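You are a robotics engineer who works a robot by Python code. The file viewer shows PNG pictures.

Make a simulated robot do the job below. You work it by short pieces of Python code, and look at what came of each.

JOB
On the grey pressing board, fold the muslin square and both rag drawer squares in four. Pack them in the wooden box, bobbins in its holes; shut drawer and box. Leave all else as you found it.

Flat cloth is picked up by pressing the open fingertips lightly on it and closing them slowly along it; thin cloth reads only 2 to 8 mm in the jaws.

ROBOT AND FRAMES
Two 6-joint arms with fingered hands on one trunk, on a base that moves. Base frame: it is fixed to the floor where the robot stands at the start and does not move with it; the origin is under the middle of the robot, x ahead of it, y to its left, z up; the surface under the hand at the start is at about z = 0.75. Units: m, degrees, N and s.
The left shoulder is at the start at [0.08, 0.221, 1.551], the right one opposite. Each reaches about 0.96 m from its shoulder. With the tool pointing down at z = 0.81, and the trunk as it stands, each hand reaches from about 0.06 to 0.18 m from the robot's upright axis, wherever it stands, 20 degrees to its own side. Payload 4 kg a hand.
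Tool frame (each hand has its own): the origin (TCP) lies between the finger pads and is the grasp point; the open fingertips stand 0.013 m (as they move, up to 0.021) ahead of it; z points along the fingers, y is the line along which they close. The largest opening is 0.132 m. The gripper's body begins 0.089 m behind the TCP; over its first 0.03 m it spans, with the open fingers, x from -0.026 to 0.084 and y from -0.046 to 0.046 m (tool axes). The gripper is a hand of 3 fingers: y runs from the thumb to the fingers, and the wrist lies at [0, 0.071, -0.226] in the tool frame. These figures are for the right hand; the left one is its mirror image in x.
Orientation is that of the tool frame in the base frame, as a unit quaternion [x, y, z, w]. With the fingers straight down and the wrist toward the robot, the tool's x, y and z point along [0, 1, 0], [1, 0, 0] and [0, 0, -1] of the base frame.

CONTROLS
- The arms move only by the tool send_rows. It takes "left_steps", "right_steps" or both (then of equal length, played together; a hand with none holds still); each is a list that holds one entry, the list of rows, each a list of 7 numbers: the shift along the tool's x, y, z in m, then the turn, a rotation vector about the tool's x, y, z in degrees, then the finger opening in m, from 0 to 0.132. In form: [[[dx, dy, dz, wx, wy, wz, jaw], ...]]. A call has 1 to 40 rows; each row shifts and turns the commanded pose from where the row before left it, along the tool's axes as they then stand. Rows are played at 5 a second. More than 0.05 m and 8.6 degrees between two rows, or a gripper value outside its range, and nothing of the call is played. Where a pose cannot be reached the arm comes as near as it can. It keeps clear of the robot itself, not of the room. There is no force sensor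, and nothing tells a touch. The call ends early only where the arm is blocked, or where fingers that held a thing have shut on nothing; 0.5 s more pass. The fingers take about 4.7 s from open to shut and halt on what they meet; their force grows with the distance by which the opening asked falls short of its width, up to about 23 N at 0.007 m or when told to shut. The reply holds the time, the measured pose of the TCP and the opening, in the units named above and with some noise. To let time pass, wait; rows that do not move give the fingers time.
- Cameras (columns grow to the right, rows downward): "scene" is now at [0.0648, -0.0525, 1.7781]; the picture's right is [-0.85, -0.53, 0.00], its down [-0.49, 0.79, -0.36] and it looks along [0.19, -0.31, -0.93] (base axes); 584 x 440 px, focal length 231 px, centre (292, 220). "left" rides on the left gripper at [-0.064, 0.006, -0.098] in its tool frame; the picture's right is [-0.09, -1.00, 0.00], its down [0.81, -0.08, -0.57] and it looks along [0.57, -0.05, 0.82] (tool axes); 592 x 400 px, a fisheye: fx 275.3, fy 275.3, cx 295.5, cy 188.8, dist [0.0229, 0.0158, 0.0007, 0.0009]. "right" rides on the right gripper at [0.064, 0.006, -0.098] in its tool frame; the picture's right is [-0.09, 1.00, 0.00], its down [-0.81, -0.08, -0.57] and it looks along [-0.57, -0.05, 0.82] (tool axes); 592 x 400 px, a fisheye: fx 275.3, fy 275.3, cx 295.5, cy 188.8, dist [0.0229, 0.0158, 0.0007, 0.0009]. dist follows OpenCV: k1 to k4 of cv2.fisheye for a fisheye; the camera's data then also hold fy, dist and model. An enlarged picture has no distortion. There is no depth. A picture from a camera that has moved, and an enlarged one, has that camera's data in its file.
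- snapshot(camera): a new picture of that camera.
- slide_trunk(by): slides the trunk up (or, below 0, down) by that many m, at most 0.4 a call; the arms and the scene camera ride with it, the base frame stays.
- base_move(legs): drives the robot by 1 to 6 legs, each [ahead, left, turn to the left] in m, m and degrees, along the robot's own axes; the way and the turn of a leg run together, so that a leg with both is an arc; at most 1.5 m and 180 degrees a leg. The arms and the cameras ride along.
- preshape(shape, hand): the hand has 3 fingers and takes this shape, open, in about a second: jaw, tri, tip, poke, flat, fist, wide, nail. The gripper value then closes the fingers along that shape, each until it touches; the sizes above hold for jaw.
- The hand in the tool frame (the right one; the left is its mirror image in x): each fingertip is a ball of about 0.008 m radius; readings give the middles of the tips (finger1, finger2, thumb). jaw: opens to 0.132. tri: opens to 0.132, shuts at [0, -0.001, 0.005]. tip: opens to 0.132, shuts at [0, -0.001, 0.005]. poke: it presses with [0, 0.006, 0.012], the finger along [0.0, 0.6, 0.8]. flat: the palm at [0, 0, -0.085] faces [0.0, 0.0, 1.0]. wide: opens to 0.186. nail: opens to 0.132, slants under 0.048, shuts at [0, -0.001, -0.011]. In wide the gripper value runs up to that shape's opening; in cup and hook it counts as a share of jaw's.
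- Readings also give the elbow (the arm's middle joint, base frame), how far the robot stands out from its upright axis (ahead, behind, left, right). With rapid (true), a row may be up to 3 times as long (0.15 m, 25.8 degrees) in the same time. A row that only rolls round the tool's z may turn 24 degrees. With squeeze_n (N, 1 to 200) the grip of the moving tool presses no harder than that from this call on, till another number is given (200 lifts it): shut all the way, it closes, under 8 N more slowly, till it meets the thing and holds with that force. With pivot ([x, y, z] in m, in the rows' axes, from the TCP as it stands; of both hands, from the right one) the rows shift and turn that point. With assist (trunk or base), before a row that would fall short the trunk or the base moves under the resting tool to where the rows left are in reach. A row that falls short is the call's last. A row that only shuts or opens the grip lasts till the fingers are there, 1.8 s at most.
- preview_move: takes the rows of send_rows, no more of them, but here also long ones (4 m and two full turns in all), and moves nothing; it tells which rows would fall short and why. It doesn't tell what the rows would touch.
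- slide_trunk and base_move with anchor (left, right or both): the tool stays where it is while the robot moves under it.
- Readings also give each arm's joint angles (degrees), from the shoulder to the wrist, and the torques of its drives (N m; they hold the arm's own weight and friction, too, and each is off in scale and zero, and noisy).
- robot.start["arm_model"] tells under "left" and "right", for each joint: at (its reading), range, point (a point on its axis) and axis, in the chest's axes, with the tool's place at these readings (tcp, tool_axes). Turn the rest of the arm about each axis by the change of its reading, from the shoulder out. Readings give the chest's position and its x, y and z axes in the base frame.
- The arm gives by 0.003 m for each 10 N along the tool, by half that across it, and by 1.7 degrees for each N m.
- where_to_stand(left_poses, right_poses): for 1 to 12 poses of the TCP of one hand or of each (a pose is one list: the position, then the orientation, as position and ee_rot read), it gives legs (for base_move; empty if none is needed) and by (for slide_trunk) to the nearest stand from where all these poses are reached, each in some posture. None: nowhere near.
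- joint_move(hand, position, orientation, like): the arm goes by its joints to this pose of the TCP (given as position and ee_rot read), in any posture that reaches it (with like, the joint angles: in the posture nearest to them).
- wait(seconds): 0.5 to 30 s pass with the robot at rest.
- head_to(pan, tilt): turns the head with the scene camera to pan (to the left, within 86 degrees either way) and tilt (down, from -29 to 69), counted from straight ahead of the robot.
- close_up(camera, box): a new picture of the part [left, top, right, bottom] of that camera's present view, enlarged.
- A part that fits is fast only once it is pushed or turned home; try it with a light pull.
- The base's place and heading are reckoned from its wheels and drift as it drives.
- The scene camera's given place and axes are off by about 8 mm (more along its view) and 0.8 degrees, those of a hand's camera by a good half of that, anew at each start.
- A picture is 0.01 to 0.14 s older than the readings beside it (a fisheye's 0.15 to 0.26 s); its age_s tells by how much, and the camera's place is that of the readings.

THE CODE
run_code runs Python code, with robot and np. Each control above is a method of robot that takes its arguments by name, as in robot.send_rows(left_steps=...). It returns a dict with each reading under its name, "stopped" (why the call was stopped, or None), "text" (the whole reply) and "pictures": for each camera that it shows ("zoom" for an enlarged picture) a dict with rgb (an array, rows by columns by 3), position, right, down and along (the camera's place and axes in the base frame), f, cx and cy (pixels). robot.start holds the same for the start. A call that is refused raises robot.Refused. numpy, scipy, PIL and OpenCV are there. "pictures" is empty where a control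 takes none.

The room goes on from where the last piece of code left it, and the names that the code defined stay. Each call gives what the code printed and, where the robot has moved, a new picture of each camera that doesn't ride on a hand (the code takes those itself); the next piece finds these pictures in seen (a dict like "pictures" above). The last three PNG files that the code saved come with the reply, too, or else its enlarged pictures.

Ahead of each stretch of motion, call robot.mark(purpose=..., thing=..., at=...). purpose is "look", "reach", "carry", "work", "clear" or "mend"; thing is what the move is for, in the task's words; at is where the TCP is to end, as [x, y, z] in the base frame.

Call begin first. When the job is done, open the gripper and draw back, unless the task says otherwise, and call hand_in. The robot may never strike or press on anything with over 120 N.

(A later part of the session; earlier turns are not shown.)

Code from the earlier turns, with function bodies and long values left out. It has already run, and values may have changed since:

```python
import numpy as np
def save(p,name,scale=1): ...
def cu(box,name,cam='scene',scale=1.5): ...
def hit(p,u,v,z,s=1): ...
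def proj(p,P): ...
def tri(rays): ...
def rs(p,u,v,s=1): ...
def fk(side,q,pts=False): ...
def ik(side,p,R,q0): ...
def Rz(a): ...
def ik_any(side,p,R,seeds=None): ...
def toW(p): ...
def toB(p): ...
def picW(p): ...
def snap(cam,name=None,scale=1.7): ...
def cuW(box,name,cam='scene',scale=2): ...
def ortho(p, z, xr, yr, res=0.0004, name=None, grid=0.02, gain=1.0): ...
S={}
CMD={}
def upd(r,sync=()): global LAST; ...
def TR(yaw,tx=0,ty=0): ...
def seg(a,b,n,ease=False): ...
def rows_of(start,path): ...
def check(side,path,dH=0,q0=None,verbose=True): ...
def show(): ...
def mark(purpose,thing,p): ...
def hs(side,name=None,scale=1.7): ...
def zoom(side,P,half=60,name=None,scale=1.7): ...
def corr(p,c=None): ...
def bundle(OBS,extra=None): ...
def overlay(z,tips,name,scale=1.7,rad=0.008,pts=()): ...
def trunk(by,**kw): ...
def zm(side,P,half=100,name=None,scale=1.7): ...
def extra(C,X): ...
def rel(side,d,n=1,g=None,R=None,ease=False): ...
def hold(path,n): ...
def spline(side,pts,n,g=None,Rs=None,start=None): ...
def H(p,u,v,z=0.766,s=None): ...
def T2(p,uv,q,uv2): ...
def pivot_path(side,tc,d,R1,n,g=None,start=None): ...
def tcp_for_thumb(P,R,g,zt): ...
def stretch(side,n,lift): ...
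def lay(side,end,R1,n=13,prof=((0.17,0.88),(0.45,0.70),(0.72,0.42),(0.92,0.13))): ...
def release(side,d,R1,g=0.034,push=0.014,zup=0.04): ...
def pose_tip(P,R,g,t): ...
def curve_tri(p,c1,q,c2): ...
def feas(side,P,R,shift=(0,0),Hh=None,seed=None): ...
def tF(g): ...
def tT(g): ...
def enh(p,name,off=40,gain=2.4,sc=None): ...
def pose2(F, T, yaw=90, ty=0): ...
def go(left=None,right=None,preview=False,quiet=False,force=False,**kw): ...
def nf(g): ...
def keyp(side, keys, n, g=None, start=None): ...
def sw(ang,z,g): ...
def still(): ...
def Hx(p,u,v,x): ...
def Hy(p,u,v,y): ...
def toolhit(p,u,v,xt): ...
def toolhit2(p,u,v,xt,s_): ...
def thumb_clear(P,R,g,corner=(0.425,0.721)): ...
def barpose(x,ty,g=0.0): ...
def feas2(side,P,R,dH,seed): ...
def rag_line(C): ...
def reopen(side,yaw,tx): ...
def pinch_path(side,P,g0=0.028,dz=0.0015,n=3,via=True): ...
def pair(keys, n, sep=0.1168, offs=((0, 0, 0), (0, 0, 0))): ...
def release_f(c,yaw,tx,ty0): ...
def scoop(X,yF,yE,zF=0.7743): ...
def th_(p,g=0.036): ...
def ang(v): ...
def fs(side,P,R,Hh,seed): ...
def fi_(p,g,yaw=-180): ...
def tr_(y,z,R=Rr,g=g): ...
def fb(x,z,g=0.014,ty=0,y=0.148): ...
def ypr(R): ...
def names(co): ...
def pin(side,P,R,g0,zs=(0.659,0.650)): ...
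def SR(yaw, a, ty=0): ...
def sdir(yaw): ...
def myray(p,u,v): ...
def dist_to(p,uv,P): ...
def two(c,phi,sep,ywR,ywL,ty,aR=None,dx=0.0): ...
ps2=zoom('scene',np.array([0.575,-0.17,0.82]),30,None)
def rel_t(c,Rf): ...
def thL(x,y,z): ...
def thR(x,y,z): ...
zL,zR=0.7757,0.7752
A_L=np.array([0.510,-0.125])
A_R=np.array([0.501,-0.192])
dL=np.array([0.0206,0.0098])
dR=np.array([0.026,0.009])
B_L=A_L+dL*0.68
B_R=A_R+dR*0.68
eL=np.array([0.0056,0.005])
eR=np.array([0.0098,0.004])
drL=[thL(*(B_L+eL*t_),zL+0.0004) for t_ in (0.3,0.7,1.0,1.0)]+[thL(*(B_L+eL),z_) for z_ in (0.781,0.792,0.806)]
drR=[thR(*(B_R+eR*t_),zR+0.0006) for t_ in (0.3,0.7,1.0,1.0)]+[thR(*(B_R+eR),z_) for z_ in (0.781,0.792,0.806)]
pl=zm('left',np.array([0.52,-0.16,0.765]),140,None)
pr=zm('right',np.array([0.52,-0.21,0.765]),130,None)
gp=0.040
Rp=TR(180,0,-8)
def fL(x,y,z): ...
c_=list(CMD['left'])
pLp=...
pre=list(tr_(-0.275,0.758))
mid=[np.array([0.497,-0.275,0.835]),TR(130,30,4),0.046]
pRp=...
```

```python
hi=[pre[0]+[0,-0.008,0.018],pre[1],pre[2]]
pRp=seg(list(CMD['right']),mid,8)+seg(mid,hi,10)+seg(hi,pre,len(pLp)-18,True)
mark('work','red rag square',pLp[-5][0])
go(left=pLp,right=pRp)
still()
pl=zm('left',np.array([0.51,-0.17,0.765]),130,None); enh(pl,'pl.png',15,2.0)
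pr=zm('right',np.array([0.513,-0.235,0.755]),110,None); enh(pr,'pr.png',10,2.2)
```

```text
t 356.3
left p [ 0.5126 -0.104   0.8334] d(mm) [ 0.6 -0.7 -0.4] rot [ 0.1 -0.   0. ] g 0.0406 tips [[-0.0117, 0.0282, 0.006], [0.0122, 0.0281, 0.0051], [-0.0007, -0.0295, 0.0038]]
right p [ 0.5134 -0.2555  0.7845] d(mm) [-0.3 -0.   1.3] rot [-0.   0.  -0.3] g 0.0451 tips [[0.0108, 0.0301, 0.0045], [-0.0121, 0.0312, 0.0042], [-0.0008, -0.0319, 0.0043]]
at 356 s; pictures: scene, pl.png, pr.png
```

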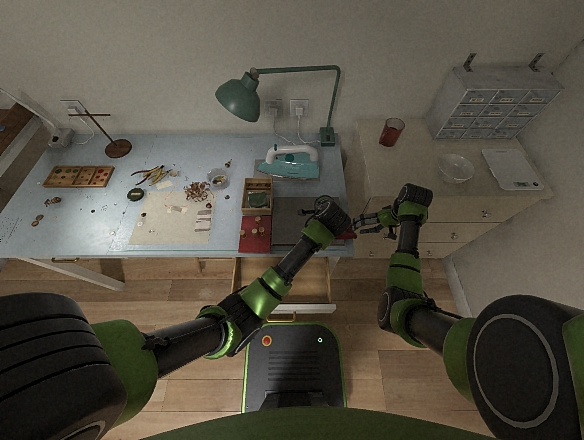

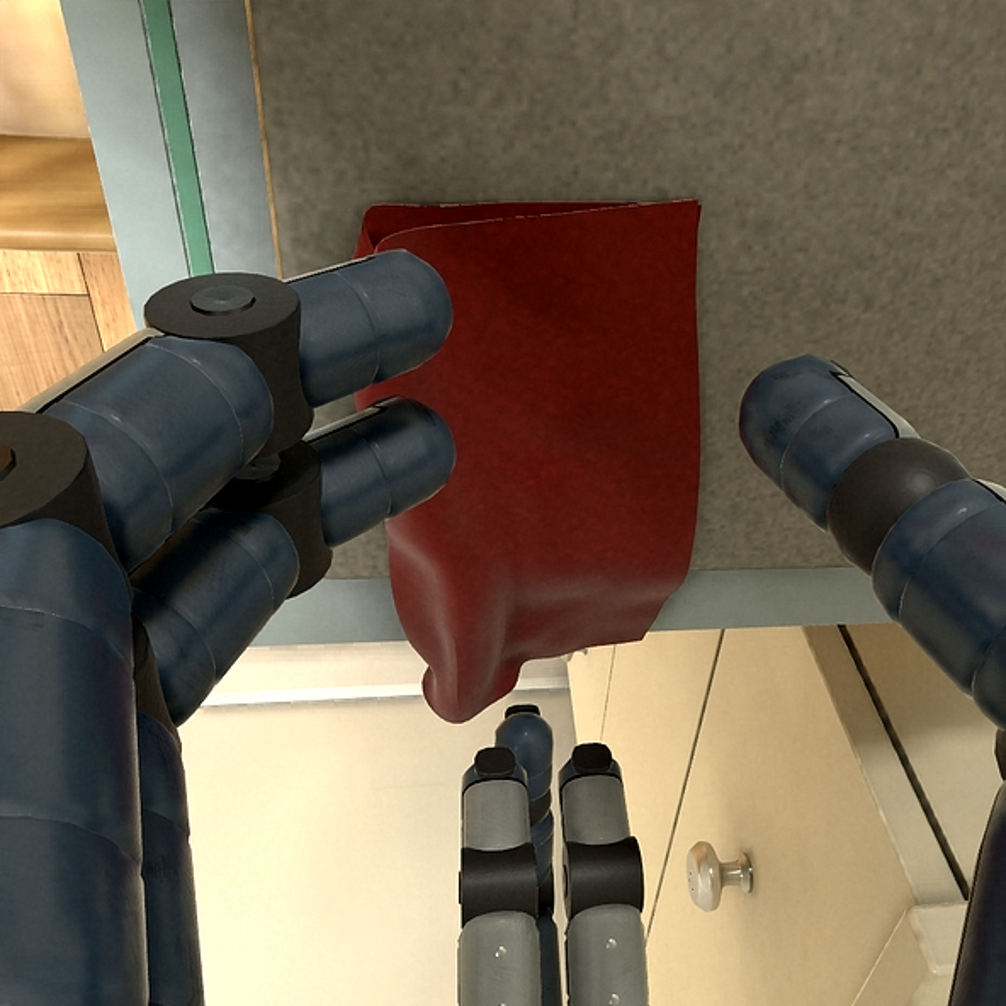

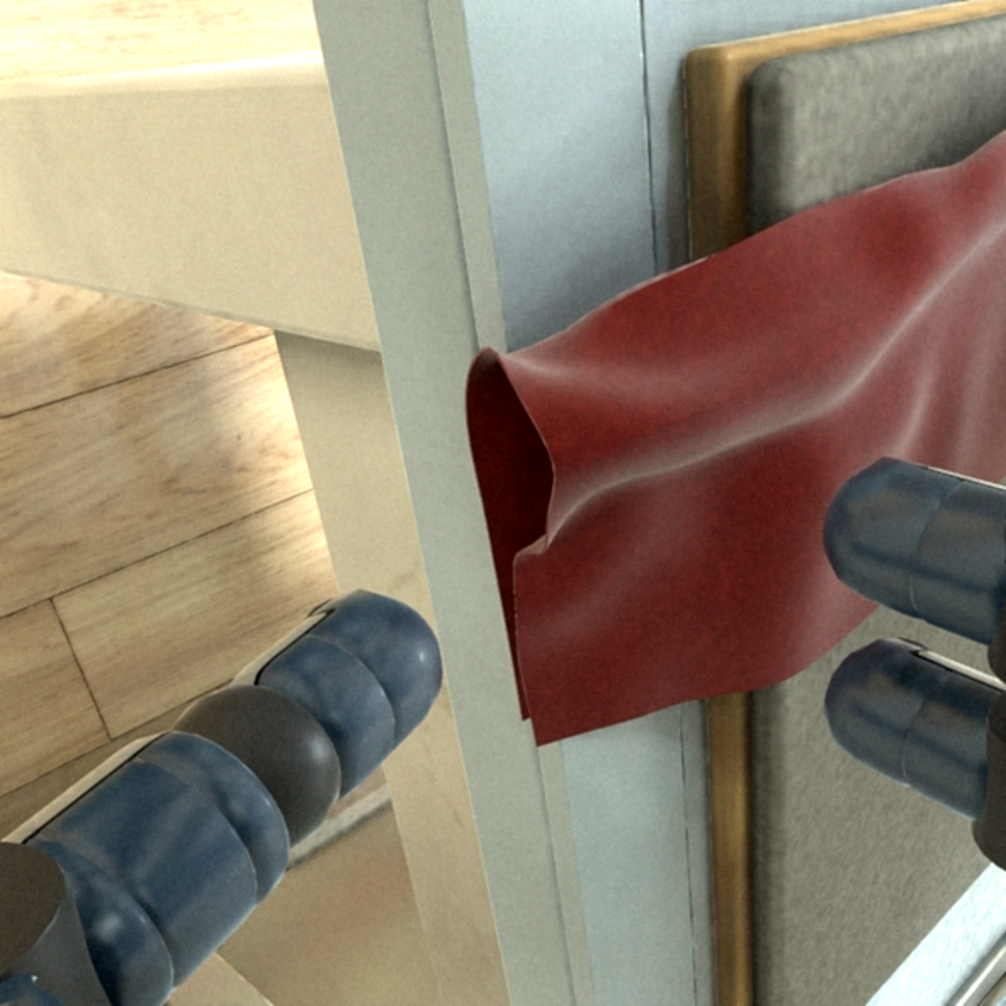

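```python
print('corner',T2(pr,(537,746),pl,(644,640)),T2(pr,(524,719),pl,(640,640)))
print('spine',T2(pr,(487,349),pl,(423,690)))
for z_ in (0.749,0.751,0.753): print(z_,[H(pr,u,v,z_).round(4).tolist() for u,v in [(524,719),(505,620),(488,520),(470,430)]])
print('table top edge',[H(pr,u,v,0.749).round(4).tolist() for u,v in [(503,330),(568,790)]],'second line',[Hy(pr,u,v,-0.2365).round(4).tolist() for u,v in [(478,330),(543,790)]])
print('left end',[H(pl,u,v,0.766).round(4).tolist() for u,v in [(700,201),(540,204),(370,206)]],'top',[H(pl,u,v,0.769).round(4).tolist() for u,v in [(540,217),(385,238)]])
print('free edge',[H(pl,u,v,0.766).round(4).tolist() for u,v in [(697,300),(699,450),(692,550)]])
```

```text
corner (array([ 0.5484, -0.2412,  0.7478]), 2.1) (array([ 0.5458, -0.2414,  0.7463]), 3.9)
spine (array([ 0.4823, -0.2478,  0.7582]), 1.4)
0.749 [[0.5385, -0.2441, 0.749], [0.521, -0.2445, 0.749], [0.5056, -0.2445, 0.749], [0.4929, -0.245, 0.749]]
0.751 [[0.5368, -0.2457, 0.751], [0.5196, -0.2461, 0.751], [0.5044, -0.2461, 0.751], [0.4921, -0.2465, 0.751]]
0.753 [[0.5351, -0.2472, 0.753], [0.5182, -0.2476, 0.753], [0.5033, -0.2477, 0.753], [0.4912, -0.2481, 0.753]]
table top edge [[0.4826, -0.2371, 0.749], [0.5567, -0.2375, 0.749]] second line [[0.4834, -0.2365, 0.7433], [0.5611, -0.2365, 0.7413]]
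left end [[0.5416, -0.0967, 0.766], [0.5102, -0.0985, 0.766], [0.4785, -0.1002, 0.766]] top [[0.51, -0.1, 0.769], [0.4811, -0.1052, 0.769]]
free edge [[0.5443, -0.1181, 0.766], [0.5507, -0.1572, 0.766], [0.5538, -0.1892, 0.766]]
at 356 s; pictures: none, as the robot has not moved
```

```python
cRs=[CMD['right'][0].copy(),CMD['right'][1].copy(),CMD['right'][2]]; cLs=[CMD['left'][0].copy(),CMD['left'][1].copy(),CMD['left'][2]]
mark('reach','red rag square',tr_(-0.2395,0.763)[0])
trunk(0.03,anchor='right')
print(CMD['right'][0],cRs[0],CMD['left'][0],cLs[0],S['chest'])
```

```text
None chest [ 0.0059 -0.0051  1.3812]
left p [ 0.512  -0.1043  0.8628] d(mm) [-0.1 -1.  -1. ] rot [ 0.2 -0.1  0. ] g 0.0406 tips [[-0.0117, 0.0282, 0.006], [0.0122, 0.0281, 0.0051], [-0.0007, -0.0295, 0.0038]]
right p [ 0.5132 -0.2552  0.7838] d(mm) [-0.5  0.2  0.6] rot [-0.1  0.1 -0.3] g 0.0451 tips [[0.0108, 0.0301, 0.0045], [-0.0121, 0.0312, 0.0042], [-0.0008, -0.0319, 0.0043]]
[ 0.5137 -0.2555  0.7832] [ 0.5137 -0.2555  0.7832] [ 0.512  -0.1033  0.8638] [ 0.512  -0.1033  0.8338] [ 0.0059 -0.0051  1.3812]
at 357 s; pictures: scene
```

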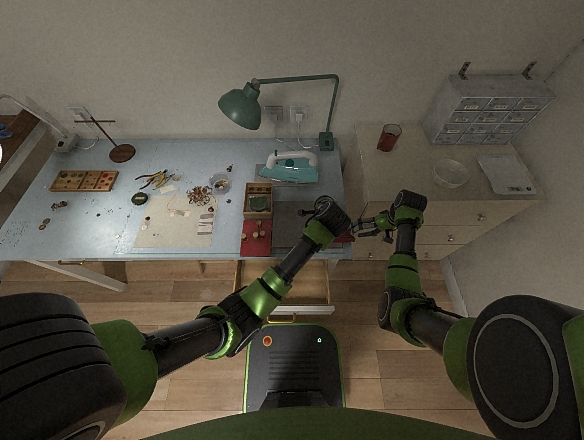

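```python
X=0.5155
pts=[(-0.268,0.749),(-0.258,0.741),(-0.250,0.7375),(-0.2455,0.7365),(-0.2437,0.738),(-0.2435,0.742),(-0.2435,0.746),(-0.2435,0.750),(-0.243,0.754),(-0.242,0.758),(-0.2405,0.761),(-0.2395,0.763),(-0.2395,0.763),(-0.2395,0.763)]
scR=[list(tr_(y_,z_)) for y_,z_ in pts]
scL=keyp('left',[(None,180,0,-8),([0.508,0.02,0.868],222,0,-4),([0.505,0.13,0.855],270,0,0)],len(scR),g=0.030)
_=check('left',scL); _=check('right',scR)
go(left=scL,right=scR)
still()
pr=zm('right',np.array([0.515,-0.232,0.768]),110,None); enh(pr,'pr.png',10,2.2)
ps2=zoom('scene',np.array([0.515,-0.19,0.765]),30,None); enh(ps2,'ps2.png',10,2.0)
```

```text
left ik err 0.0019 min [ -43.    9.    0.   94.  -43. -115. -131.] max [-20.  12.   0.  99. -35. -73. -85.] end [ -20.   11.    0.   95.  -42. -115.  -85.]
right ik err 0.0000 min [  15.   10.    0.   76.    7.  -94. -108.] max [  18.   12.    0.   82.    7.  -89. -104.] end [  15.   10.    0.   82.    7.  -94. -104.]
left ik err 0.0019 min [ -43.    9.    0.   94.  -43. -115. -131.] max [-20.  12.   0.  99. -35. -73. -85.] end [ -20.   11.    0.   95.  -42. -115.  -85.]
Traceback (most recent call last):
  File "code236", line 6, in <module>
    go(left=scL,right=scR)
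    ~~^^^^^^^^^^^^^^^^^^^^
  File "code90", line 7, in go
    if e>0.0012: check(s,p); raise RuntimeError('path not reachable: %s %.4f'%(s,e))
                             ^^^^^^^^^^^^^^^^^^^^^^^^^^^^^^^^^^^^^^^^^^^^^^^^^^^^^^^
RuntimeError: path not reachable: left 0.0019
at 357 s; pictures: none, as the robot has not moved
```

```python
scL=keyp('left',[(None,180,0,-8),([0.508,0.02,0.866],220,0,-4),([0.505,0.13,0.852],264,0,0)],len(scR),g=0.030)
go(left=scL,right=scR)
still()
pr=zm('right',np.array([0.515,-0.232,0.768]),110,None); enh(pr,'pr.png',10,2.2)
ps2=zoom('scene',np.array([0.515,-0.19,0.765]),30,None); enh(ps2,'ps2.png',10,2.0)
```

```text
t 360.8
left p [0.5048 0.1293 0.8511] d(mm) [-0.2 -0.7 -0.9] rot [ 0. -0.  0.] g 0.0302 tips [[-0.0119, 0.0237, 0.0053], [0.0124, 0.0231, 0.0045], [-0.0005, -0.0238, 0.0042]]
right p [ 0.5159 -0.2198  0.7888] d(mm) [-0.3  0.1  0.6] rot [-0.   0.  -0.3] g 0.0445 tips [[0.0108, 0.0301, 0.0045], [-0.0121, 0.0312, 0.0042], [-0.0008, -0.0311, 0.0039]]
at 361 s; pictures: scene, pr.png, ps2.png
```

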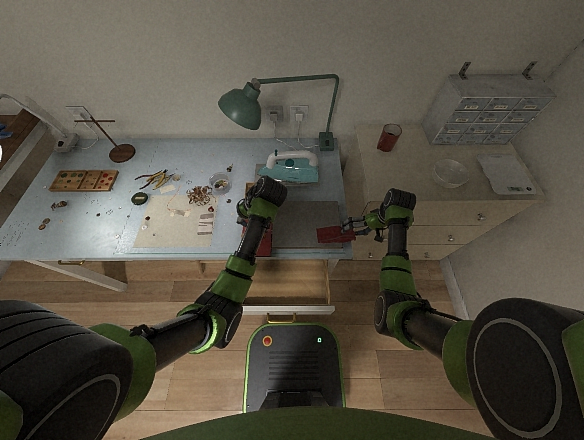

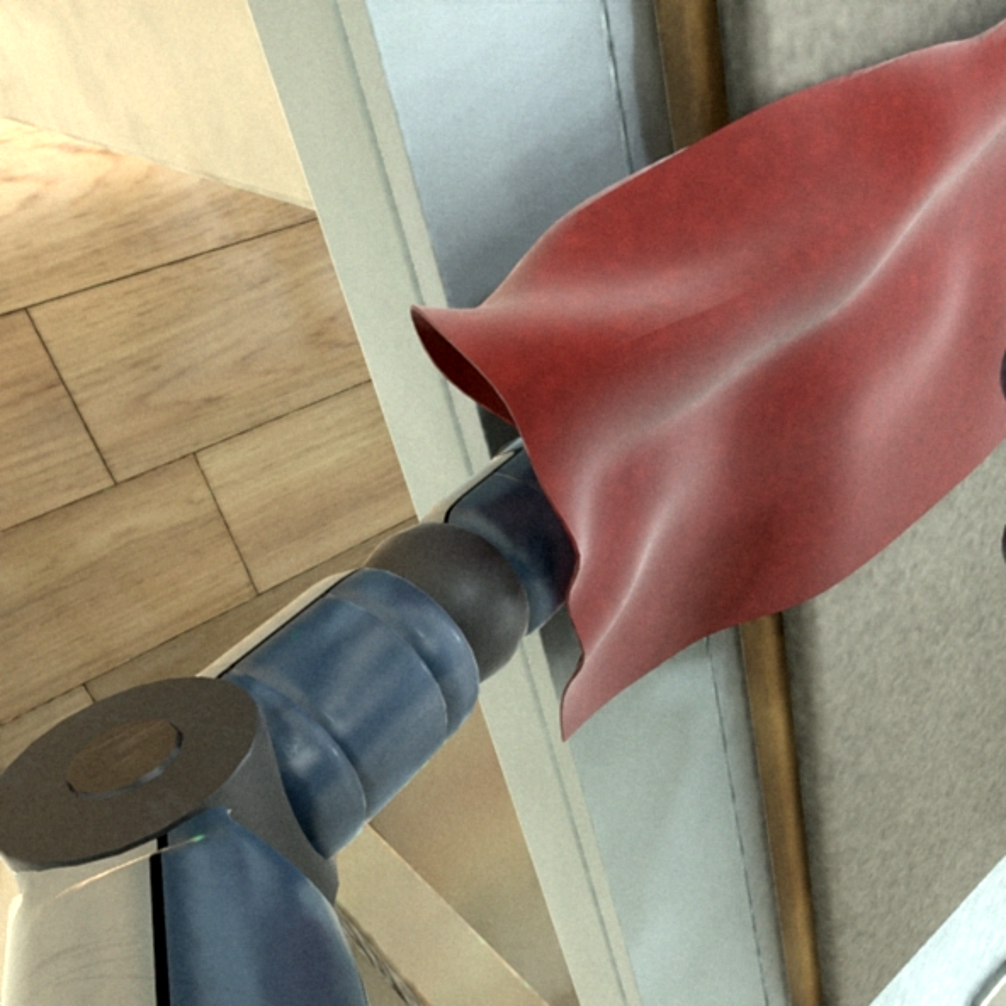

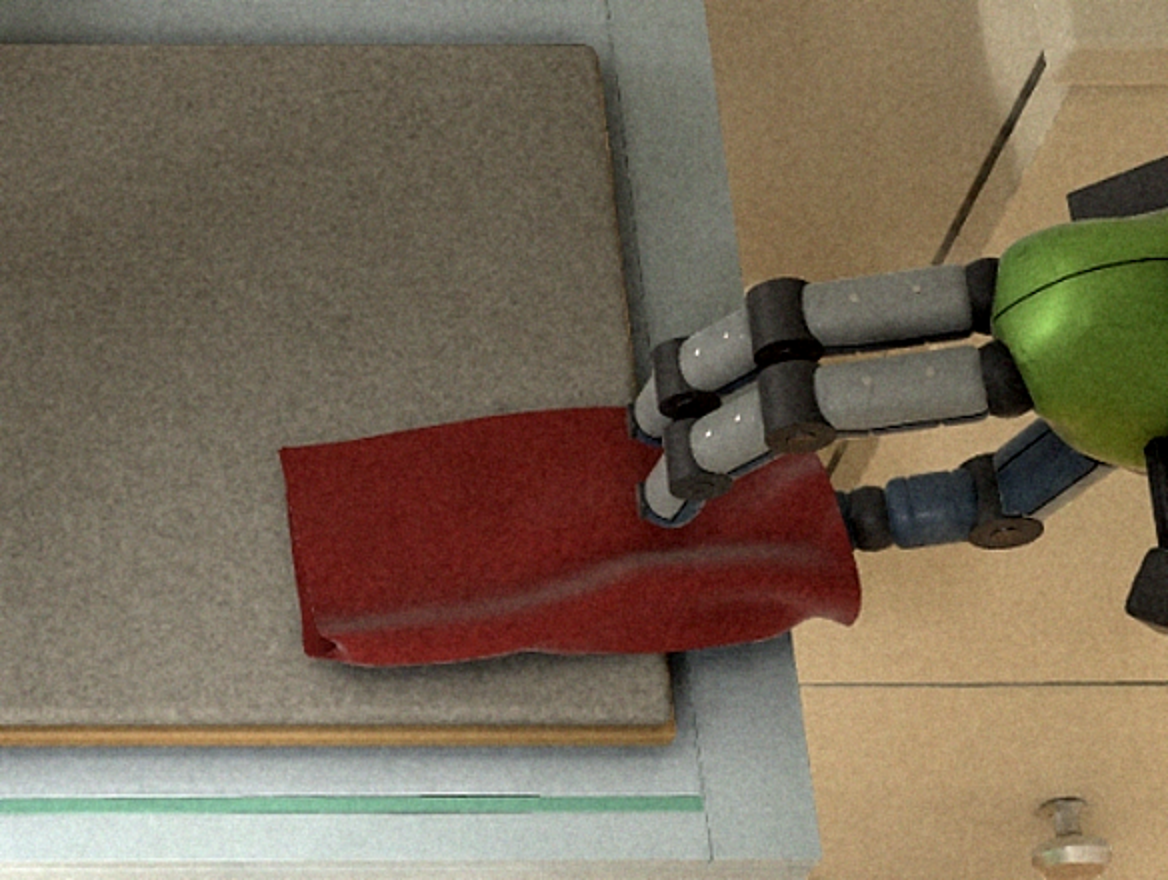

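```python
cl=[]
for i in range(1,10):
    t_=i/9
    cl.append(list(tr_(-0.2395+0.0095*t_,0.763+0.0145*min(1,t_*1.15),TR(90,47-41*t_),0.045*(1-t_))))
for p_ in cl: print(p_[0].round(4),round(p_[2],3),(p_[0]+p_[1]@tF(p_[2])).round(4))
_=check('right',cl)
go(right=cl+[cl[-1]],squeeze_n=15)
still()
pr=zm('right',np.array([0.515,-0.215,0.775]),120,None); enh(pr,'pr.png',10,2.2)
ps2=zoom('scene',np.array([0.515,-0.17,0.765]),30,None); enh(ps2,'ps2.png',10,2.0)
```

```text
[ 0.5162 -0.2188  0.7868] 0.04 [ 0.5162 -0.1947  0.802 ]
[ 0.5162 -0.2179  0.7855] 0.035 [ 0.5162 -0.1947  0.7973]
[ 0.5162 -0.2175  0.7845] 0.03 [ 0.5162 -0.1955  0.7929]
[ 0.5162 -0.2173  0.7837] 0.025 [ 0.5162 -0.197   0.7891]
[ 0.5162 -0.2175  0.7831] 0.02 [ 0.5162 -0.199   0.7859]
[ 0.5162 -0.2179  0.7828] 0.015 [ 0.5162 -0.2016  0.7833]
[ 0.5162 -0.2186  0.7828] 0.01 [ 0.5162 -0.2047  0.7814]
[ 0.5162 -0.2194  0.7829] 0.005 [ 0.5162 -0.2082  0.7799]
[ 0.5162 -0.2204  0.7817] 0.0 [ 0.5162 -0.2119  0.7776]
right ik err 0.0000 min [  -7.    8.    0.   84.  -34.  -99. -102.] max [ 12.  10.   0.  89.   2. -94. -88.] end [ -7.   8.   0.  88. -34. -99. -88.]
t 363.3
left p [0.5049 0.1292 0.8511] d(mm) [-0.1 -0.8 -0.9] rot [-0.  -0.  -0.1] g 0.0302 tips [[-0.0119, 0.0237, 0.0053], [0.0124, 0.0231, 0.0045], [-0.0005, -0.0238, 0.0042]]
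right p [ 0.5162 -0.2198  0.7833] d(mm) [-0.   0.6  1.6] rot [-0.1  0.1 -0.3] g 0.0 tips [[0.0124, 0.0052, 0.0069], [-0.0124, 0.0054, 0.0074], [-0.0002, -0.0074, 0.0061]]
at 364 s; pictures: scene, pr.png, ps2.png
```

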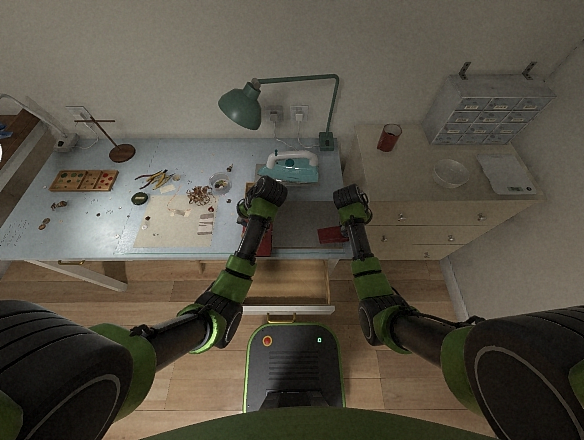

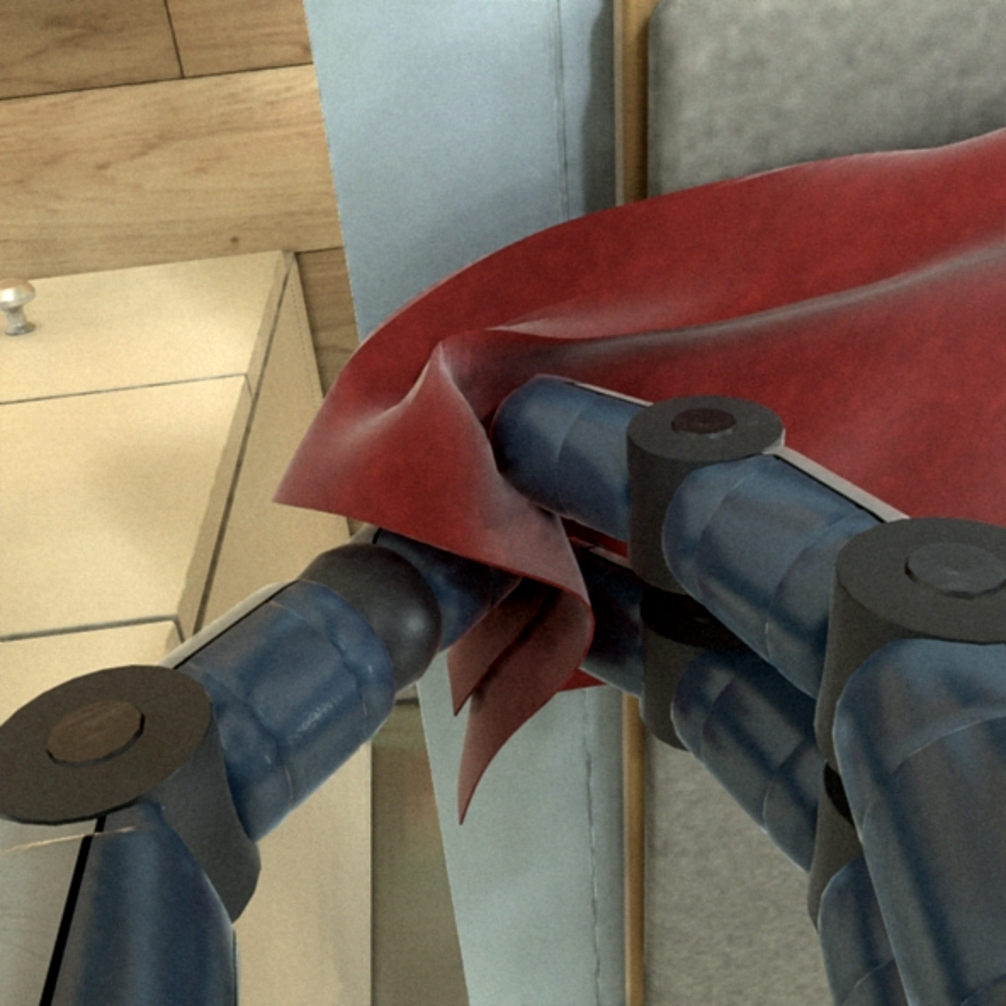

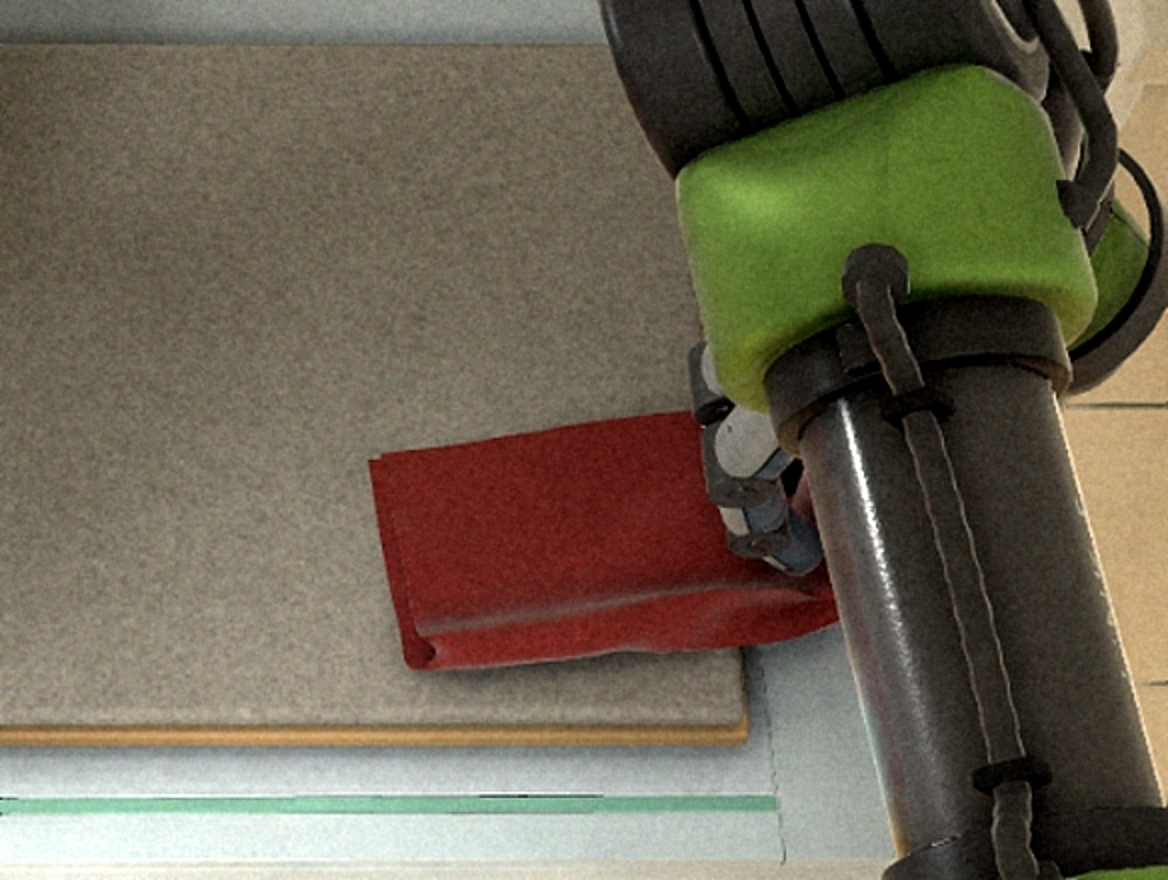

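```python
for nm,uv in dict(far=(369,460),near=(408,665),farTop=(381,453),edge1=(690,412),spine1=(660,652),boardNR=(738,722)).items(): print(nm,H(ps2,*uv,0.766).round(4))
pr2=zm('right',np.array([0.508,-0.125,0.766]),90,None); enh(pr2,'pr2.png',10,2.0)
pl2=zm('left',np.array([0.508,-0.15,0.766]),70,None); enh(pl2,'pl2.png',10,2.0)
```

```text
far [ 0.5362 -0.1026  0.766 ]
near [ 0.4753 -0.1091  0.766 ]
farTop [ 0.5383 -0.1061  0.766 ]
edge1 [ 0.55   -0.1922  0.766 ]
spine1 [ 0.4783 -0.1764  0.766 ]
boardNR [ 0.4581 -0.1948  0.766 ]
at 364 s; pictures: pr2.png, pl2.png
```

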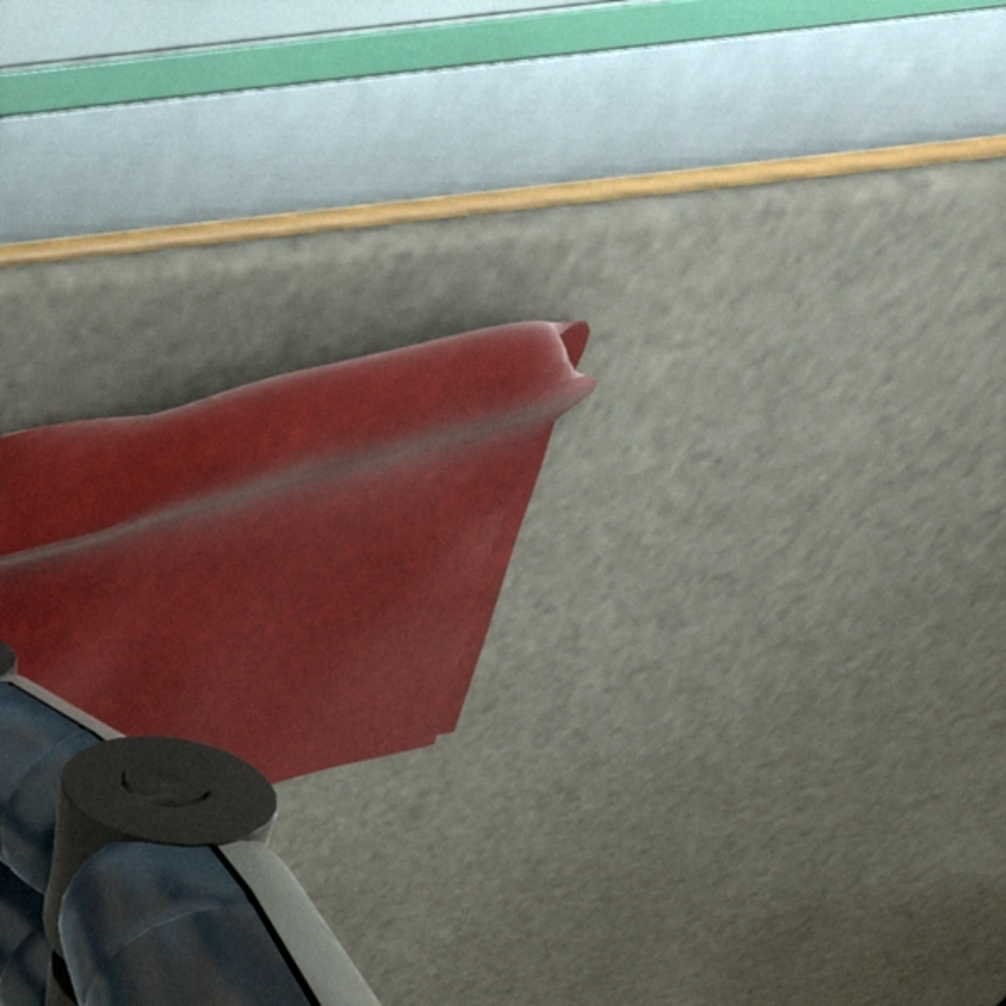

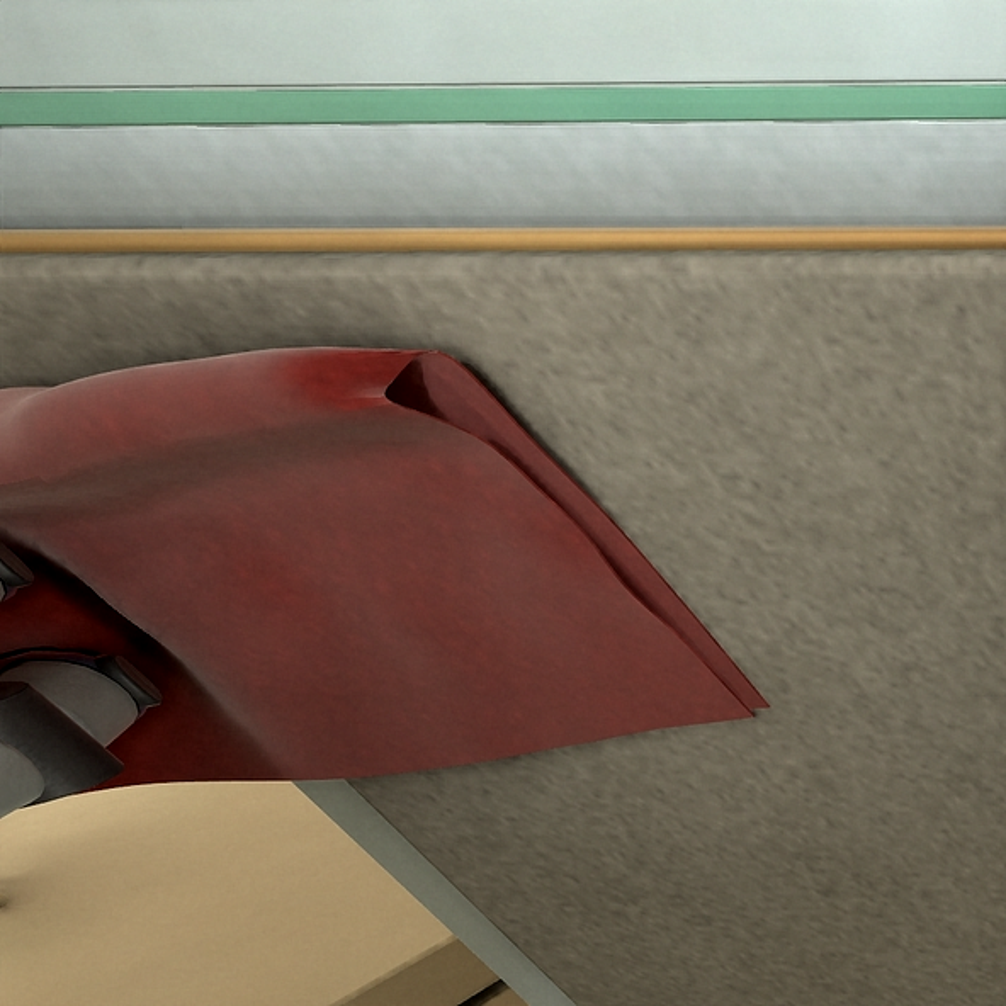

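```python
print('far',T2(pr2,(455,732),pl2,(770,709)),H(pr2,455,732,0.7655).round(4))
print('near',T2(pr2,(587,324),pl2,(440,351)))
print('edge',[H(pl2,u,v,0.766).round(4).tolist() for u,v in [(600,742),(480,765),(350,779)]],[H(pr2,u,v,0.769).round(4).tolist() for u,v in [(500,325),(300,371),(100,419)]])
for x_ in (0.54,0.545,0.55): print([Hx(pr,u,v,x_).round(4).tolist() for u,v in [(456,714),(461,824)]])
for x_ in (0.485,0.49): print(Hx(pr,274,500,x_).round(4))
print('mid',Hx(pr,592,610,0.516).round(4),Hx(pr,556,600,0.518).round(4))
```

```text
far (array([ 0.5366, -0.1024,  0.7655]), 0.8) [ 0.5355 -0.1028  0.7655]
near (array([ 0.4731, -0.1097,  0.7676]), 0.4)
edge [[0.5438, -0.1396, 0.766], [0.5486, -0.1667, 0.766], [0.5514, -0.1946, 0.766]] [[0.4712, -0.123, 0.769], [0.4735, -0.1483, 0.769], [0.4762, -0.174, 0.769]]
[[0.54, -0.2303, 0.7797], [0.54, -0.2311, 0.8001]]
[[0.545, -0.2305, 0.7738], [0.545, -0.2314, 0.7954]]
[[0.55, -0.2307, 0.768], [0.55, -0.2316, 0.7906]]
[ 0.485  -0.2404  0.8162]
[ 0.49   -0.2424  0.8064]
mid [ 0.516  -0.2128  0.7931] [ 0.518  -0.2161  0.7873]
at 364 s; pictures: none, as the robot has not moved
```

```python
kf=[(None,90,6,0),([0.515,-0.208,0.803],91,4,-3),([0.5135,-0.187,0.826],92,0,-7),([0.511,-0.160,0.841],93.5,-5,-9),([0.5085,-0.137,0.833],95,-9,-8),([0.507,-0.123,0.815],96,-12,-4),([0.506,-0.118,0.804],96,-12,-2)]
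fl=keyp('right',kf,20,g=0)
_=check('right',fl+[[np.array([0.506,-0.117,0.788]),TR(96,-14,0),0]])
mark('work','red rag square',[0.506,-0.117,0.788])
go(right=fl)
still()
pr=zm('right',np.array([0.506,-0.13,0.78]),140,None); enh(pr,'pr.png',10,2.0)
pl2=zm('left',np.array([0.506,-0.125,0.78]),70,None); enh(pl2,'pl2.png',10,2.0)
```

```text
right ik err 0.0000 min [ -29.    5.    0.   75.  -52. -110.  -88.] max [ -7.  15.   0.  98. -35. -99. -77.] end [ -29.   15.    0.   75.  -51. -109.  -77.]
t 368.7
left p [0.5049 0.1296 0.8513] d(mm) [-0.1 -0.4 -0.7] rot [-0.  -0.  -0.1] g 0.0302 tips [[-0.0119, 0.0237, 0.0053], [0.0124, 0.0231, 0.0045], [-0.0005, -0.0238, 0.0042]]
right p [ 0.5061 -0.1179  0.805 ] d(mm) [0.1 0.1 1. ] rot [-0.   0.  -0.3] g 0.0 tips [[0.0119, 0.0041, 0.0066], [-0.0124, 0.0054, 0.0074], [0.0, -0.0068, 0.0053]]
at 369 s; pictures: scene, pr.png, pl2.png
```

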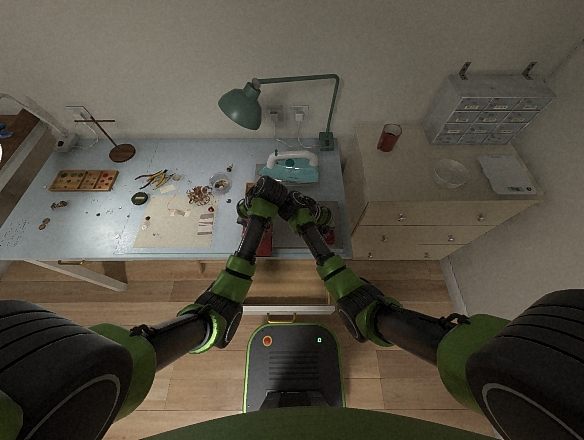

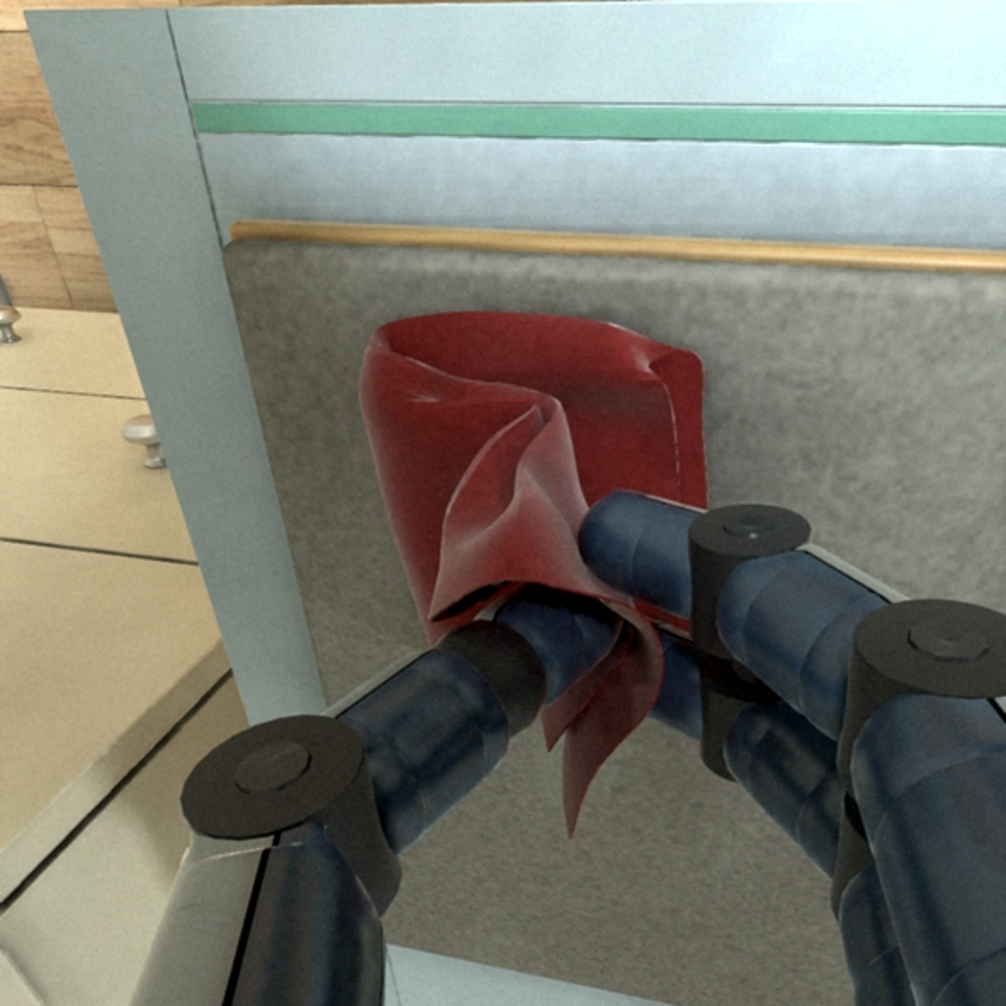

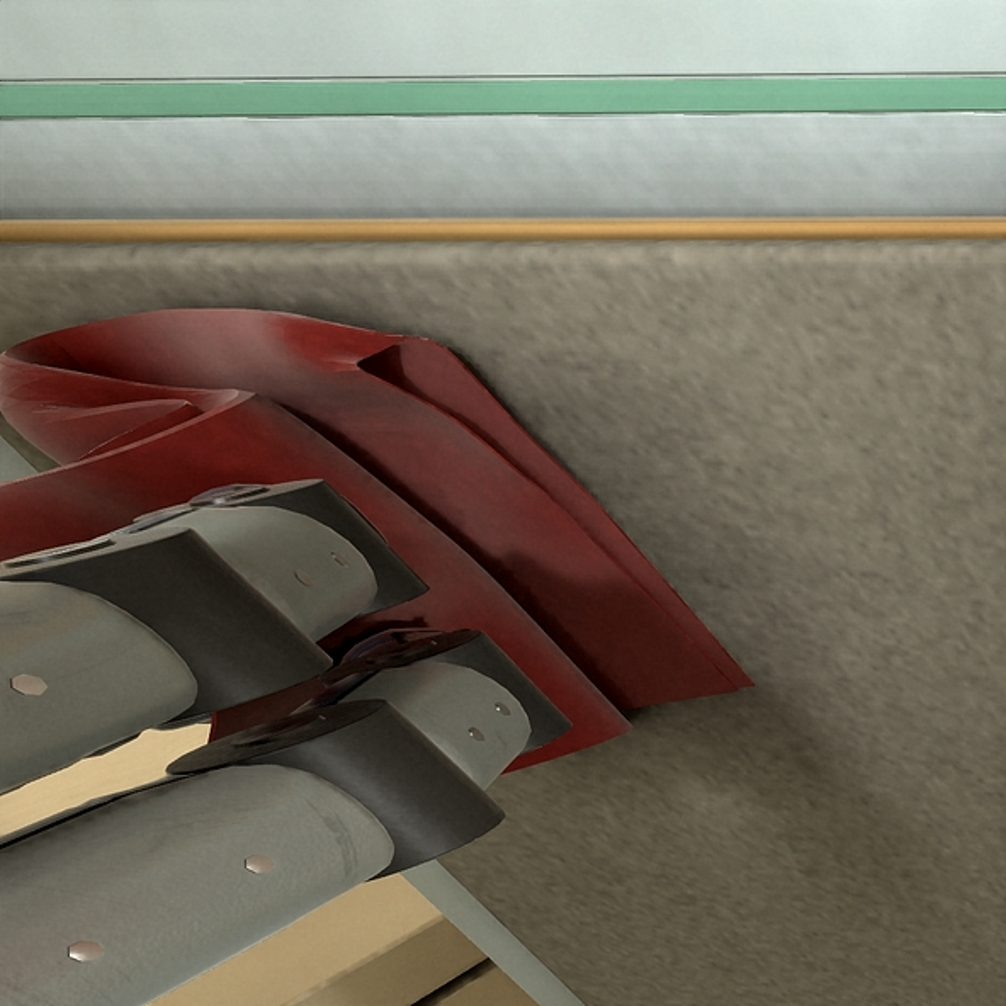

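```python
print('kink near',T2(pr,(549,399),pl2,(246,391)))
print('left near corner',T2(pr,(697,354),pl2,(428,338)))
print('left far',H(pl2,756,686,0.7655).round(4))
print('fold near',T2(pr,(378,335),pl2,(2,352)))
for z_ in (0.772,0.78): print('kink far',H(pl2,632,730,z_).round(4),'fold',[H(pr,u,v,z_).round(4).tolist() for u,v in [(361,385),(385,500),(430,635)]])
for x_ in (0.48,0.485): print('spine tip',Hx(pr,430,622,x_).round(4))
for x_ in (0.532,0.538): print('corners',Hx(pr,549,750,x_).round(4),Hx(pr,571,840,x_).round(4))
```

```text
kink near (array([ 0.4789, -0.1336,  0.7753]), 0.3)
left near corner (array([ 0.4729, -0.1101,  0.7671]), 0.7)
left far [ 0.5364 -0.1017  0.7655]
fold near (array([ 0.4712, -0.1631,  0.7761]), 1.6)
kink far [ 0.542 -0.123  0.772] fold [[0.4794, -0.1696, 0.772], [0.5017, -0.1685, 0.772], [0.5332, -0.1629, 0.772]]
kink far [ 0.5373 -0.1115  0.78  ] fold [[0.4768, -0.1653, 0.78], [0.4978, -0.1643, 0.78], [0.5273, -0.1591, 0.78]]
spine tip [ 0.48   -0.1291  0.8423]
spine tip [ 0.485  -0.1324  0.8352]
corners [ 0.532  -0.1278  0.8037] [ 0.532  -0.1193  0.8232]
corners [ 0.538  -0.1295  0.7975] [ 0.538  -0.1205  0.8182]
at 369 s; pictures: none, as the robot has not moved
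```

```python
dn=keyp('right',[(None,96,-12,-2),([0.5068,-0.1235,0.797],96,-13,-1),([0.507,-0.1245,0.7885],96,-14,0)],5,g=0)
go(right=dn)
still()
pr=zm('right',np.array([0.506,-0.135,0.775]),150,None); enh(pr,'pr.png',10,2.0)
pl2=zm('left',np.array([0.506,-0.135,0.775]),70,None); enh(pl2,'pl2.png',10,2.0)
```

```text
t 370.2
left p [0.5049 0.1296 0.8513] d(mm) [-0.1 -0.4 -0.7] rot [-0.  -0.  -0.1] g 0.0302 tips [[-0.0119, 0.0237, 0.0053], [0.0124, 0.0231, 0.0045], [-0.0005, -0.0238, 0.0042]]
right p [ 0.5071 -0.1248  0.7899] d(mm) [ 0.1 -0.3  1.4] rot [ 0.   0.3 -0.3] g 0.0 tips [[0.0119, 0.0041, 0.0066], [-0.0124, 0.0054, 0.0074], [0.0, -0.0068, 0.0053]]
at 370 s; pictures: scene, pr.png, pl2.png
```

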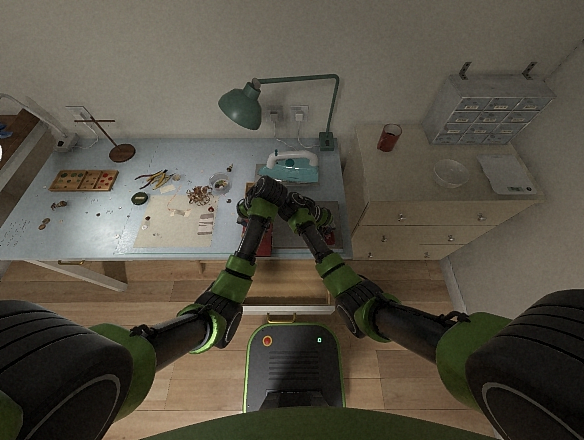

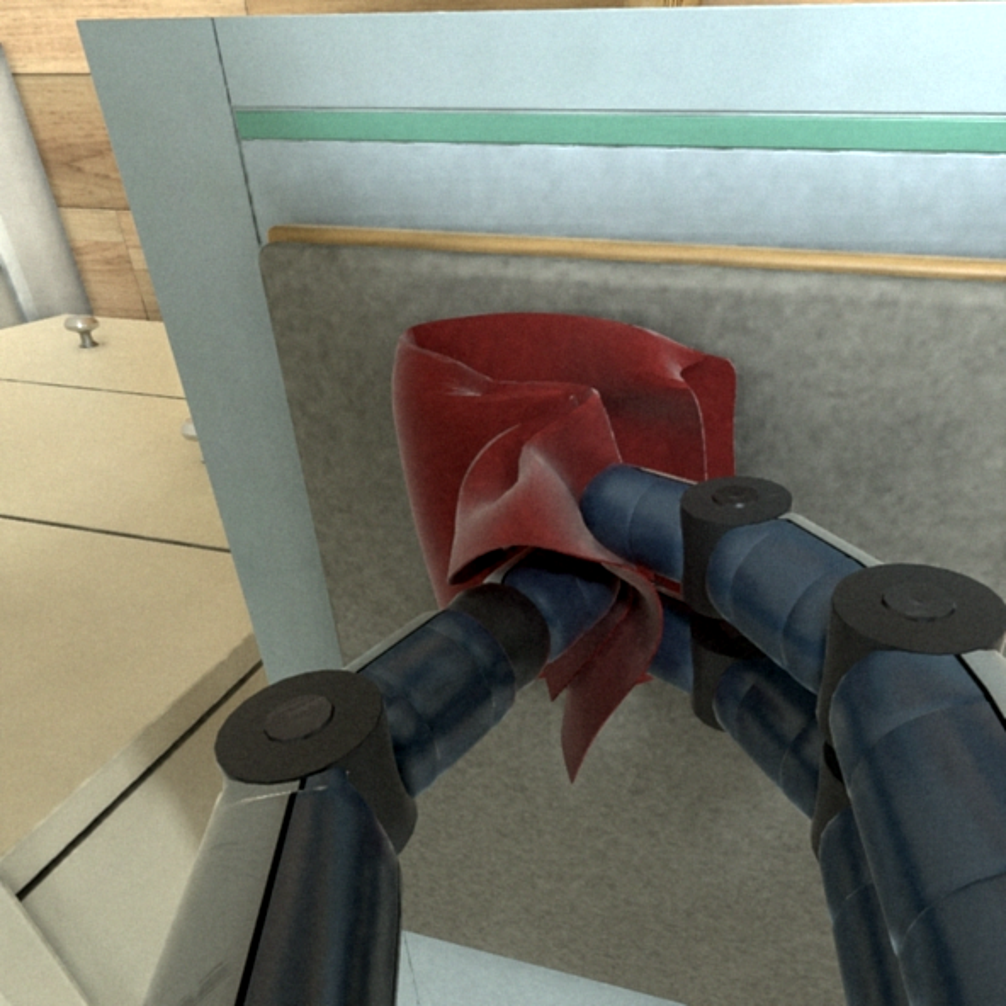

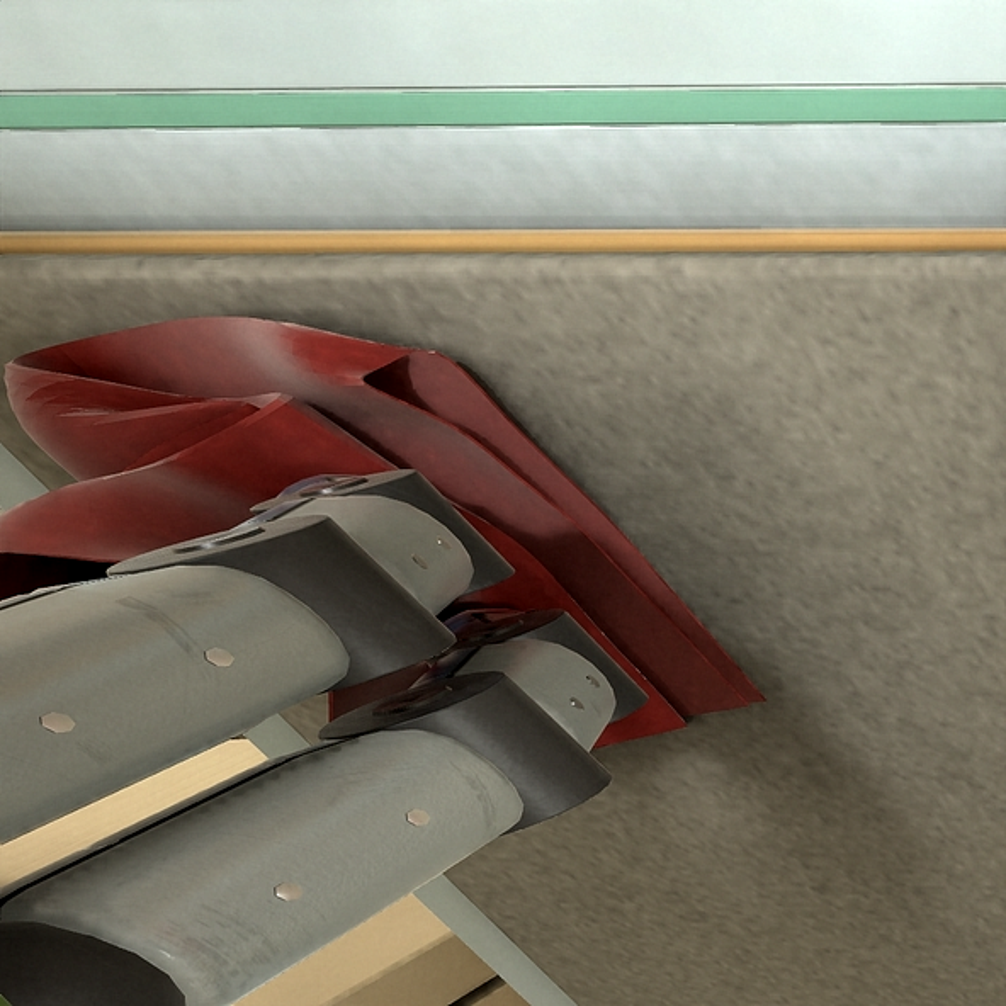

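```python
st=keyp('right',[(None,96,-14,0),([0.5058,-0.115,0.7945],96,-12,0),([0.5046,-0.105,0.7935],96,-7,0),([0.5042,-0.101,0.789],96,-2,0)],7,g=0)
_=check('right',st)
go(right=st)
still()
pr=zm('right',np.array([0.506,-0.128,0.775]),150,None); enh(pr,'pr.png',10,2.0)
pl2=zm('left',np.array([0.506,-0.135,0.775]),70,None); enh(pl2,'pl2.png',10,2.0)
ps2=zoom('scene',np.array([0.505,-0.14,0.77]),22,None); enh(ps2,'ps2.png',10,2.0)
```

```text
right ik err 0.0000 min [ -28.   12.    0.   77.  -51. -110.  -78.] max [ -26.   14.    0.   83.  -41. -107.  -78.] end [ -26.   12.    0.   83.  -41. -107.  -78.]
t 372.1
left p [0.5048 0.1295 0.8514] d(mm) [-0.2 -0.5 -0.6] rot [-0.  -0.  -0.1] g 0.0302 tips [[-0.0119, 0.0237, 0.0053], [0.0124, 0.0231, 0.0045], [-0.0005, -0.0238, 0.0042]]
right p [ 0.5041 -0.1007  0.7905] d(mm) [-0.1  0.3  1.5] rot [-0.1  0.3 -0.2] g 0.0 tips [[0.0119, 0.0041, 0.0066], [-0.0124, 0.0054, 0.0074], [0.0, -0.0068, 0.0053]]
at 372 s; pictures: scene, pr.png, pl2.png, ps2.png
```

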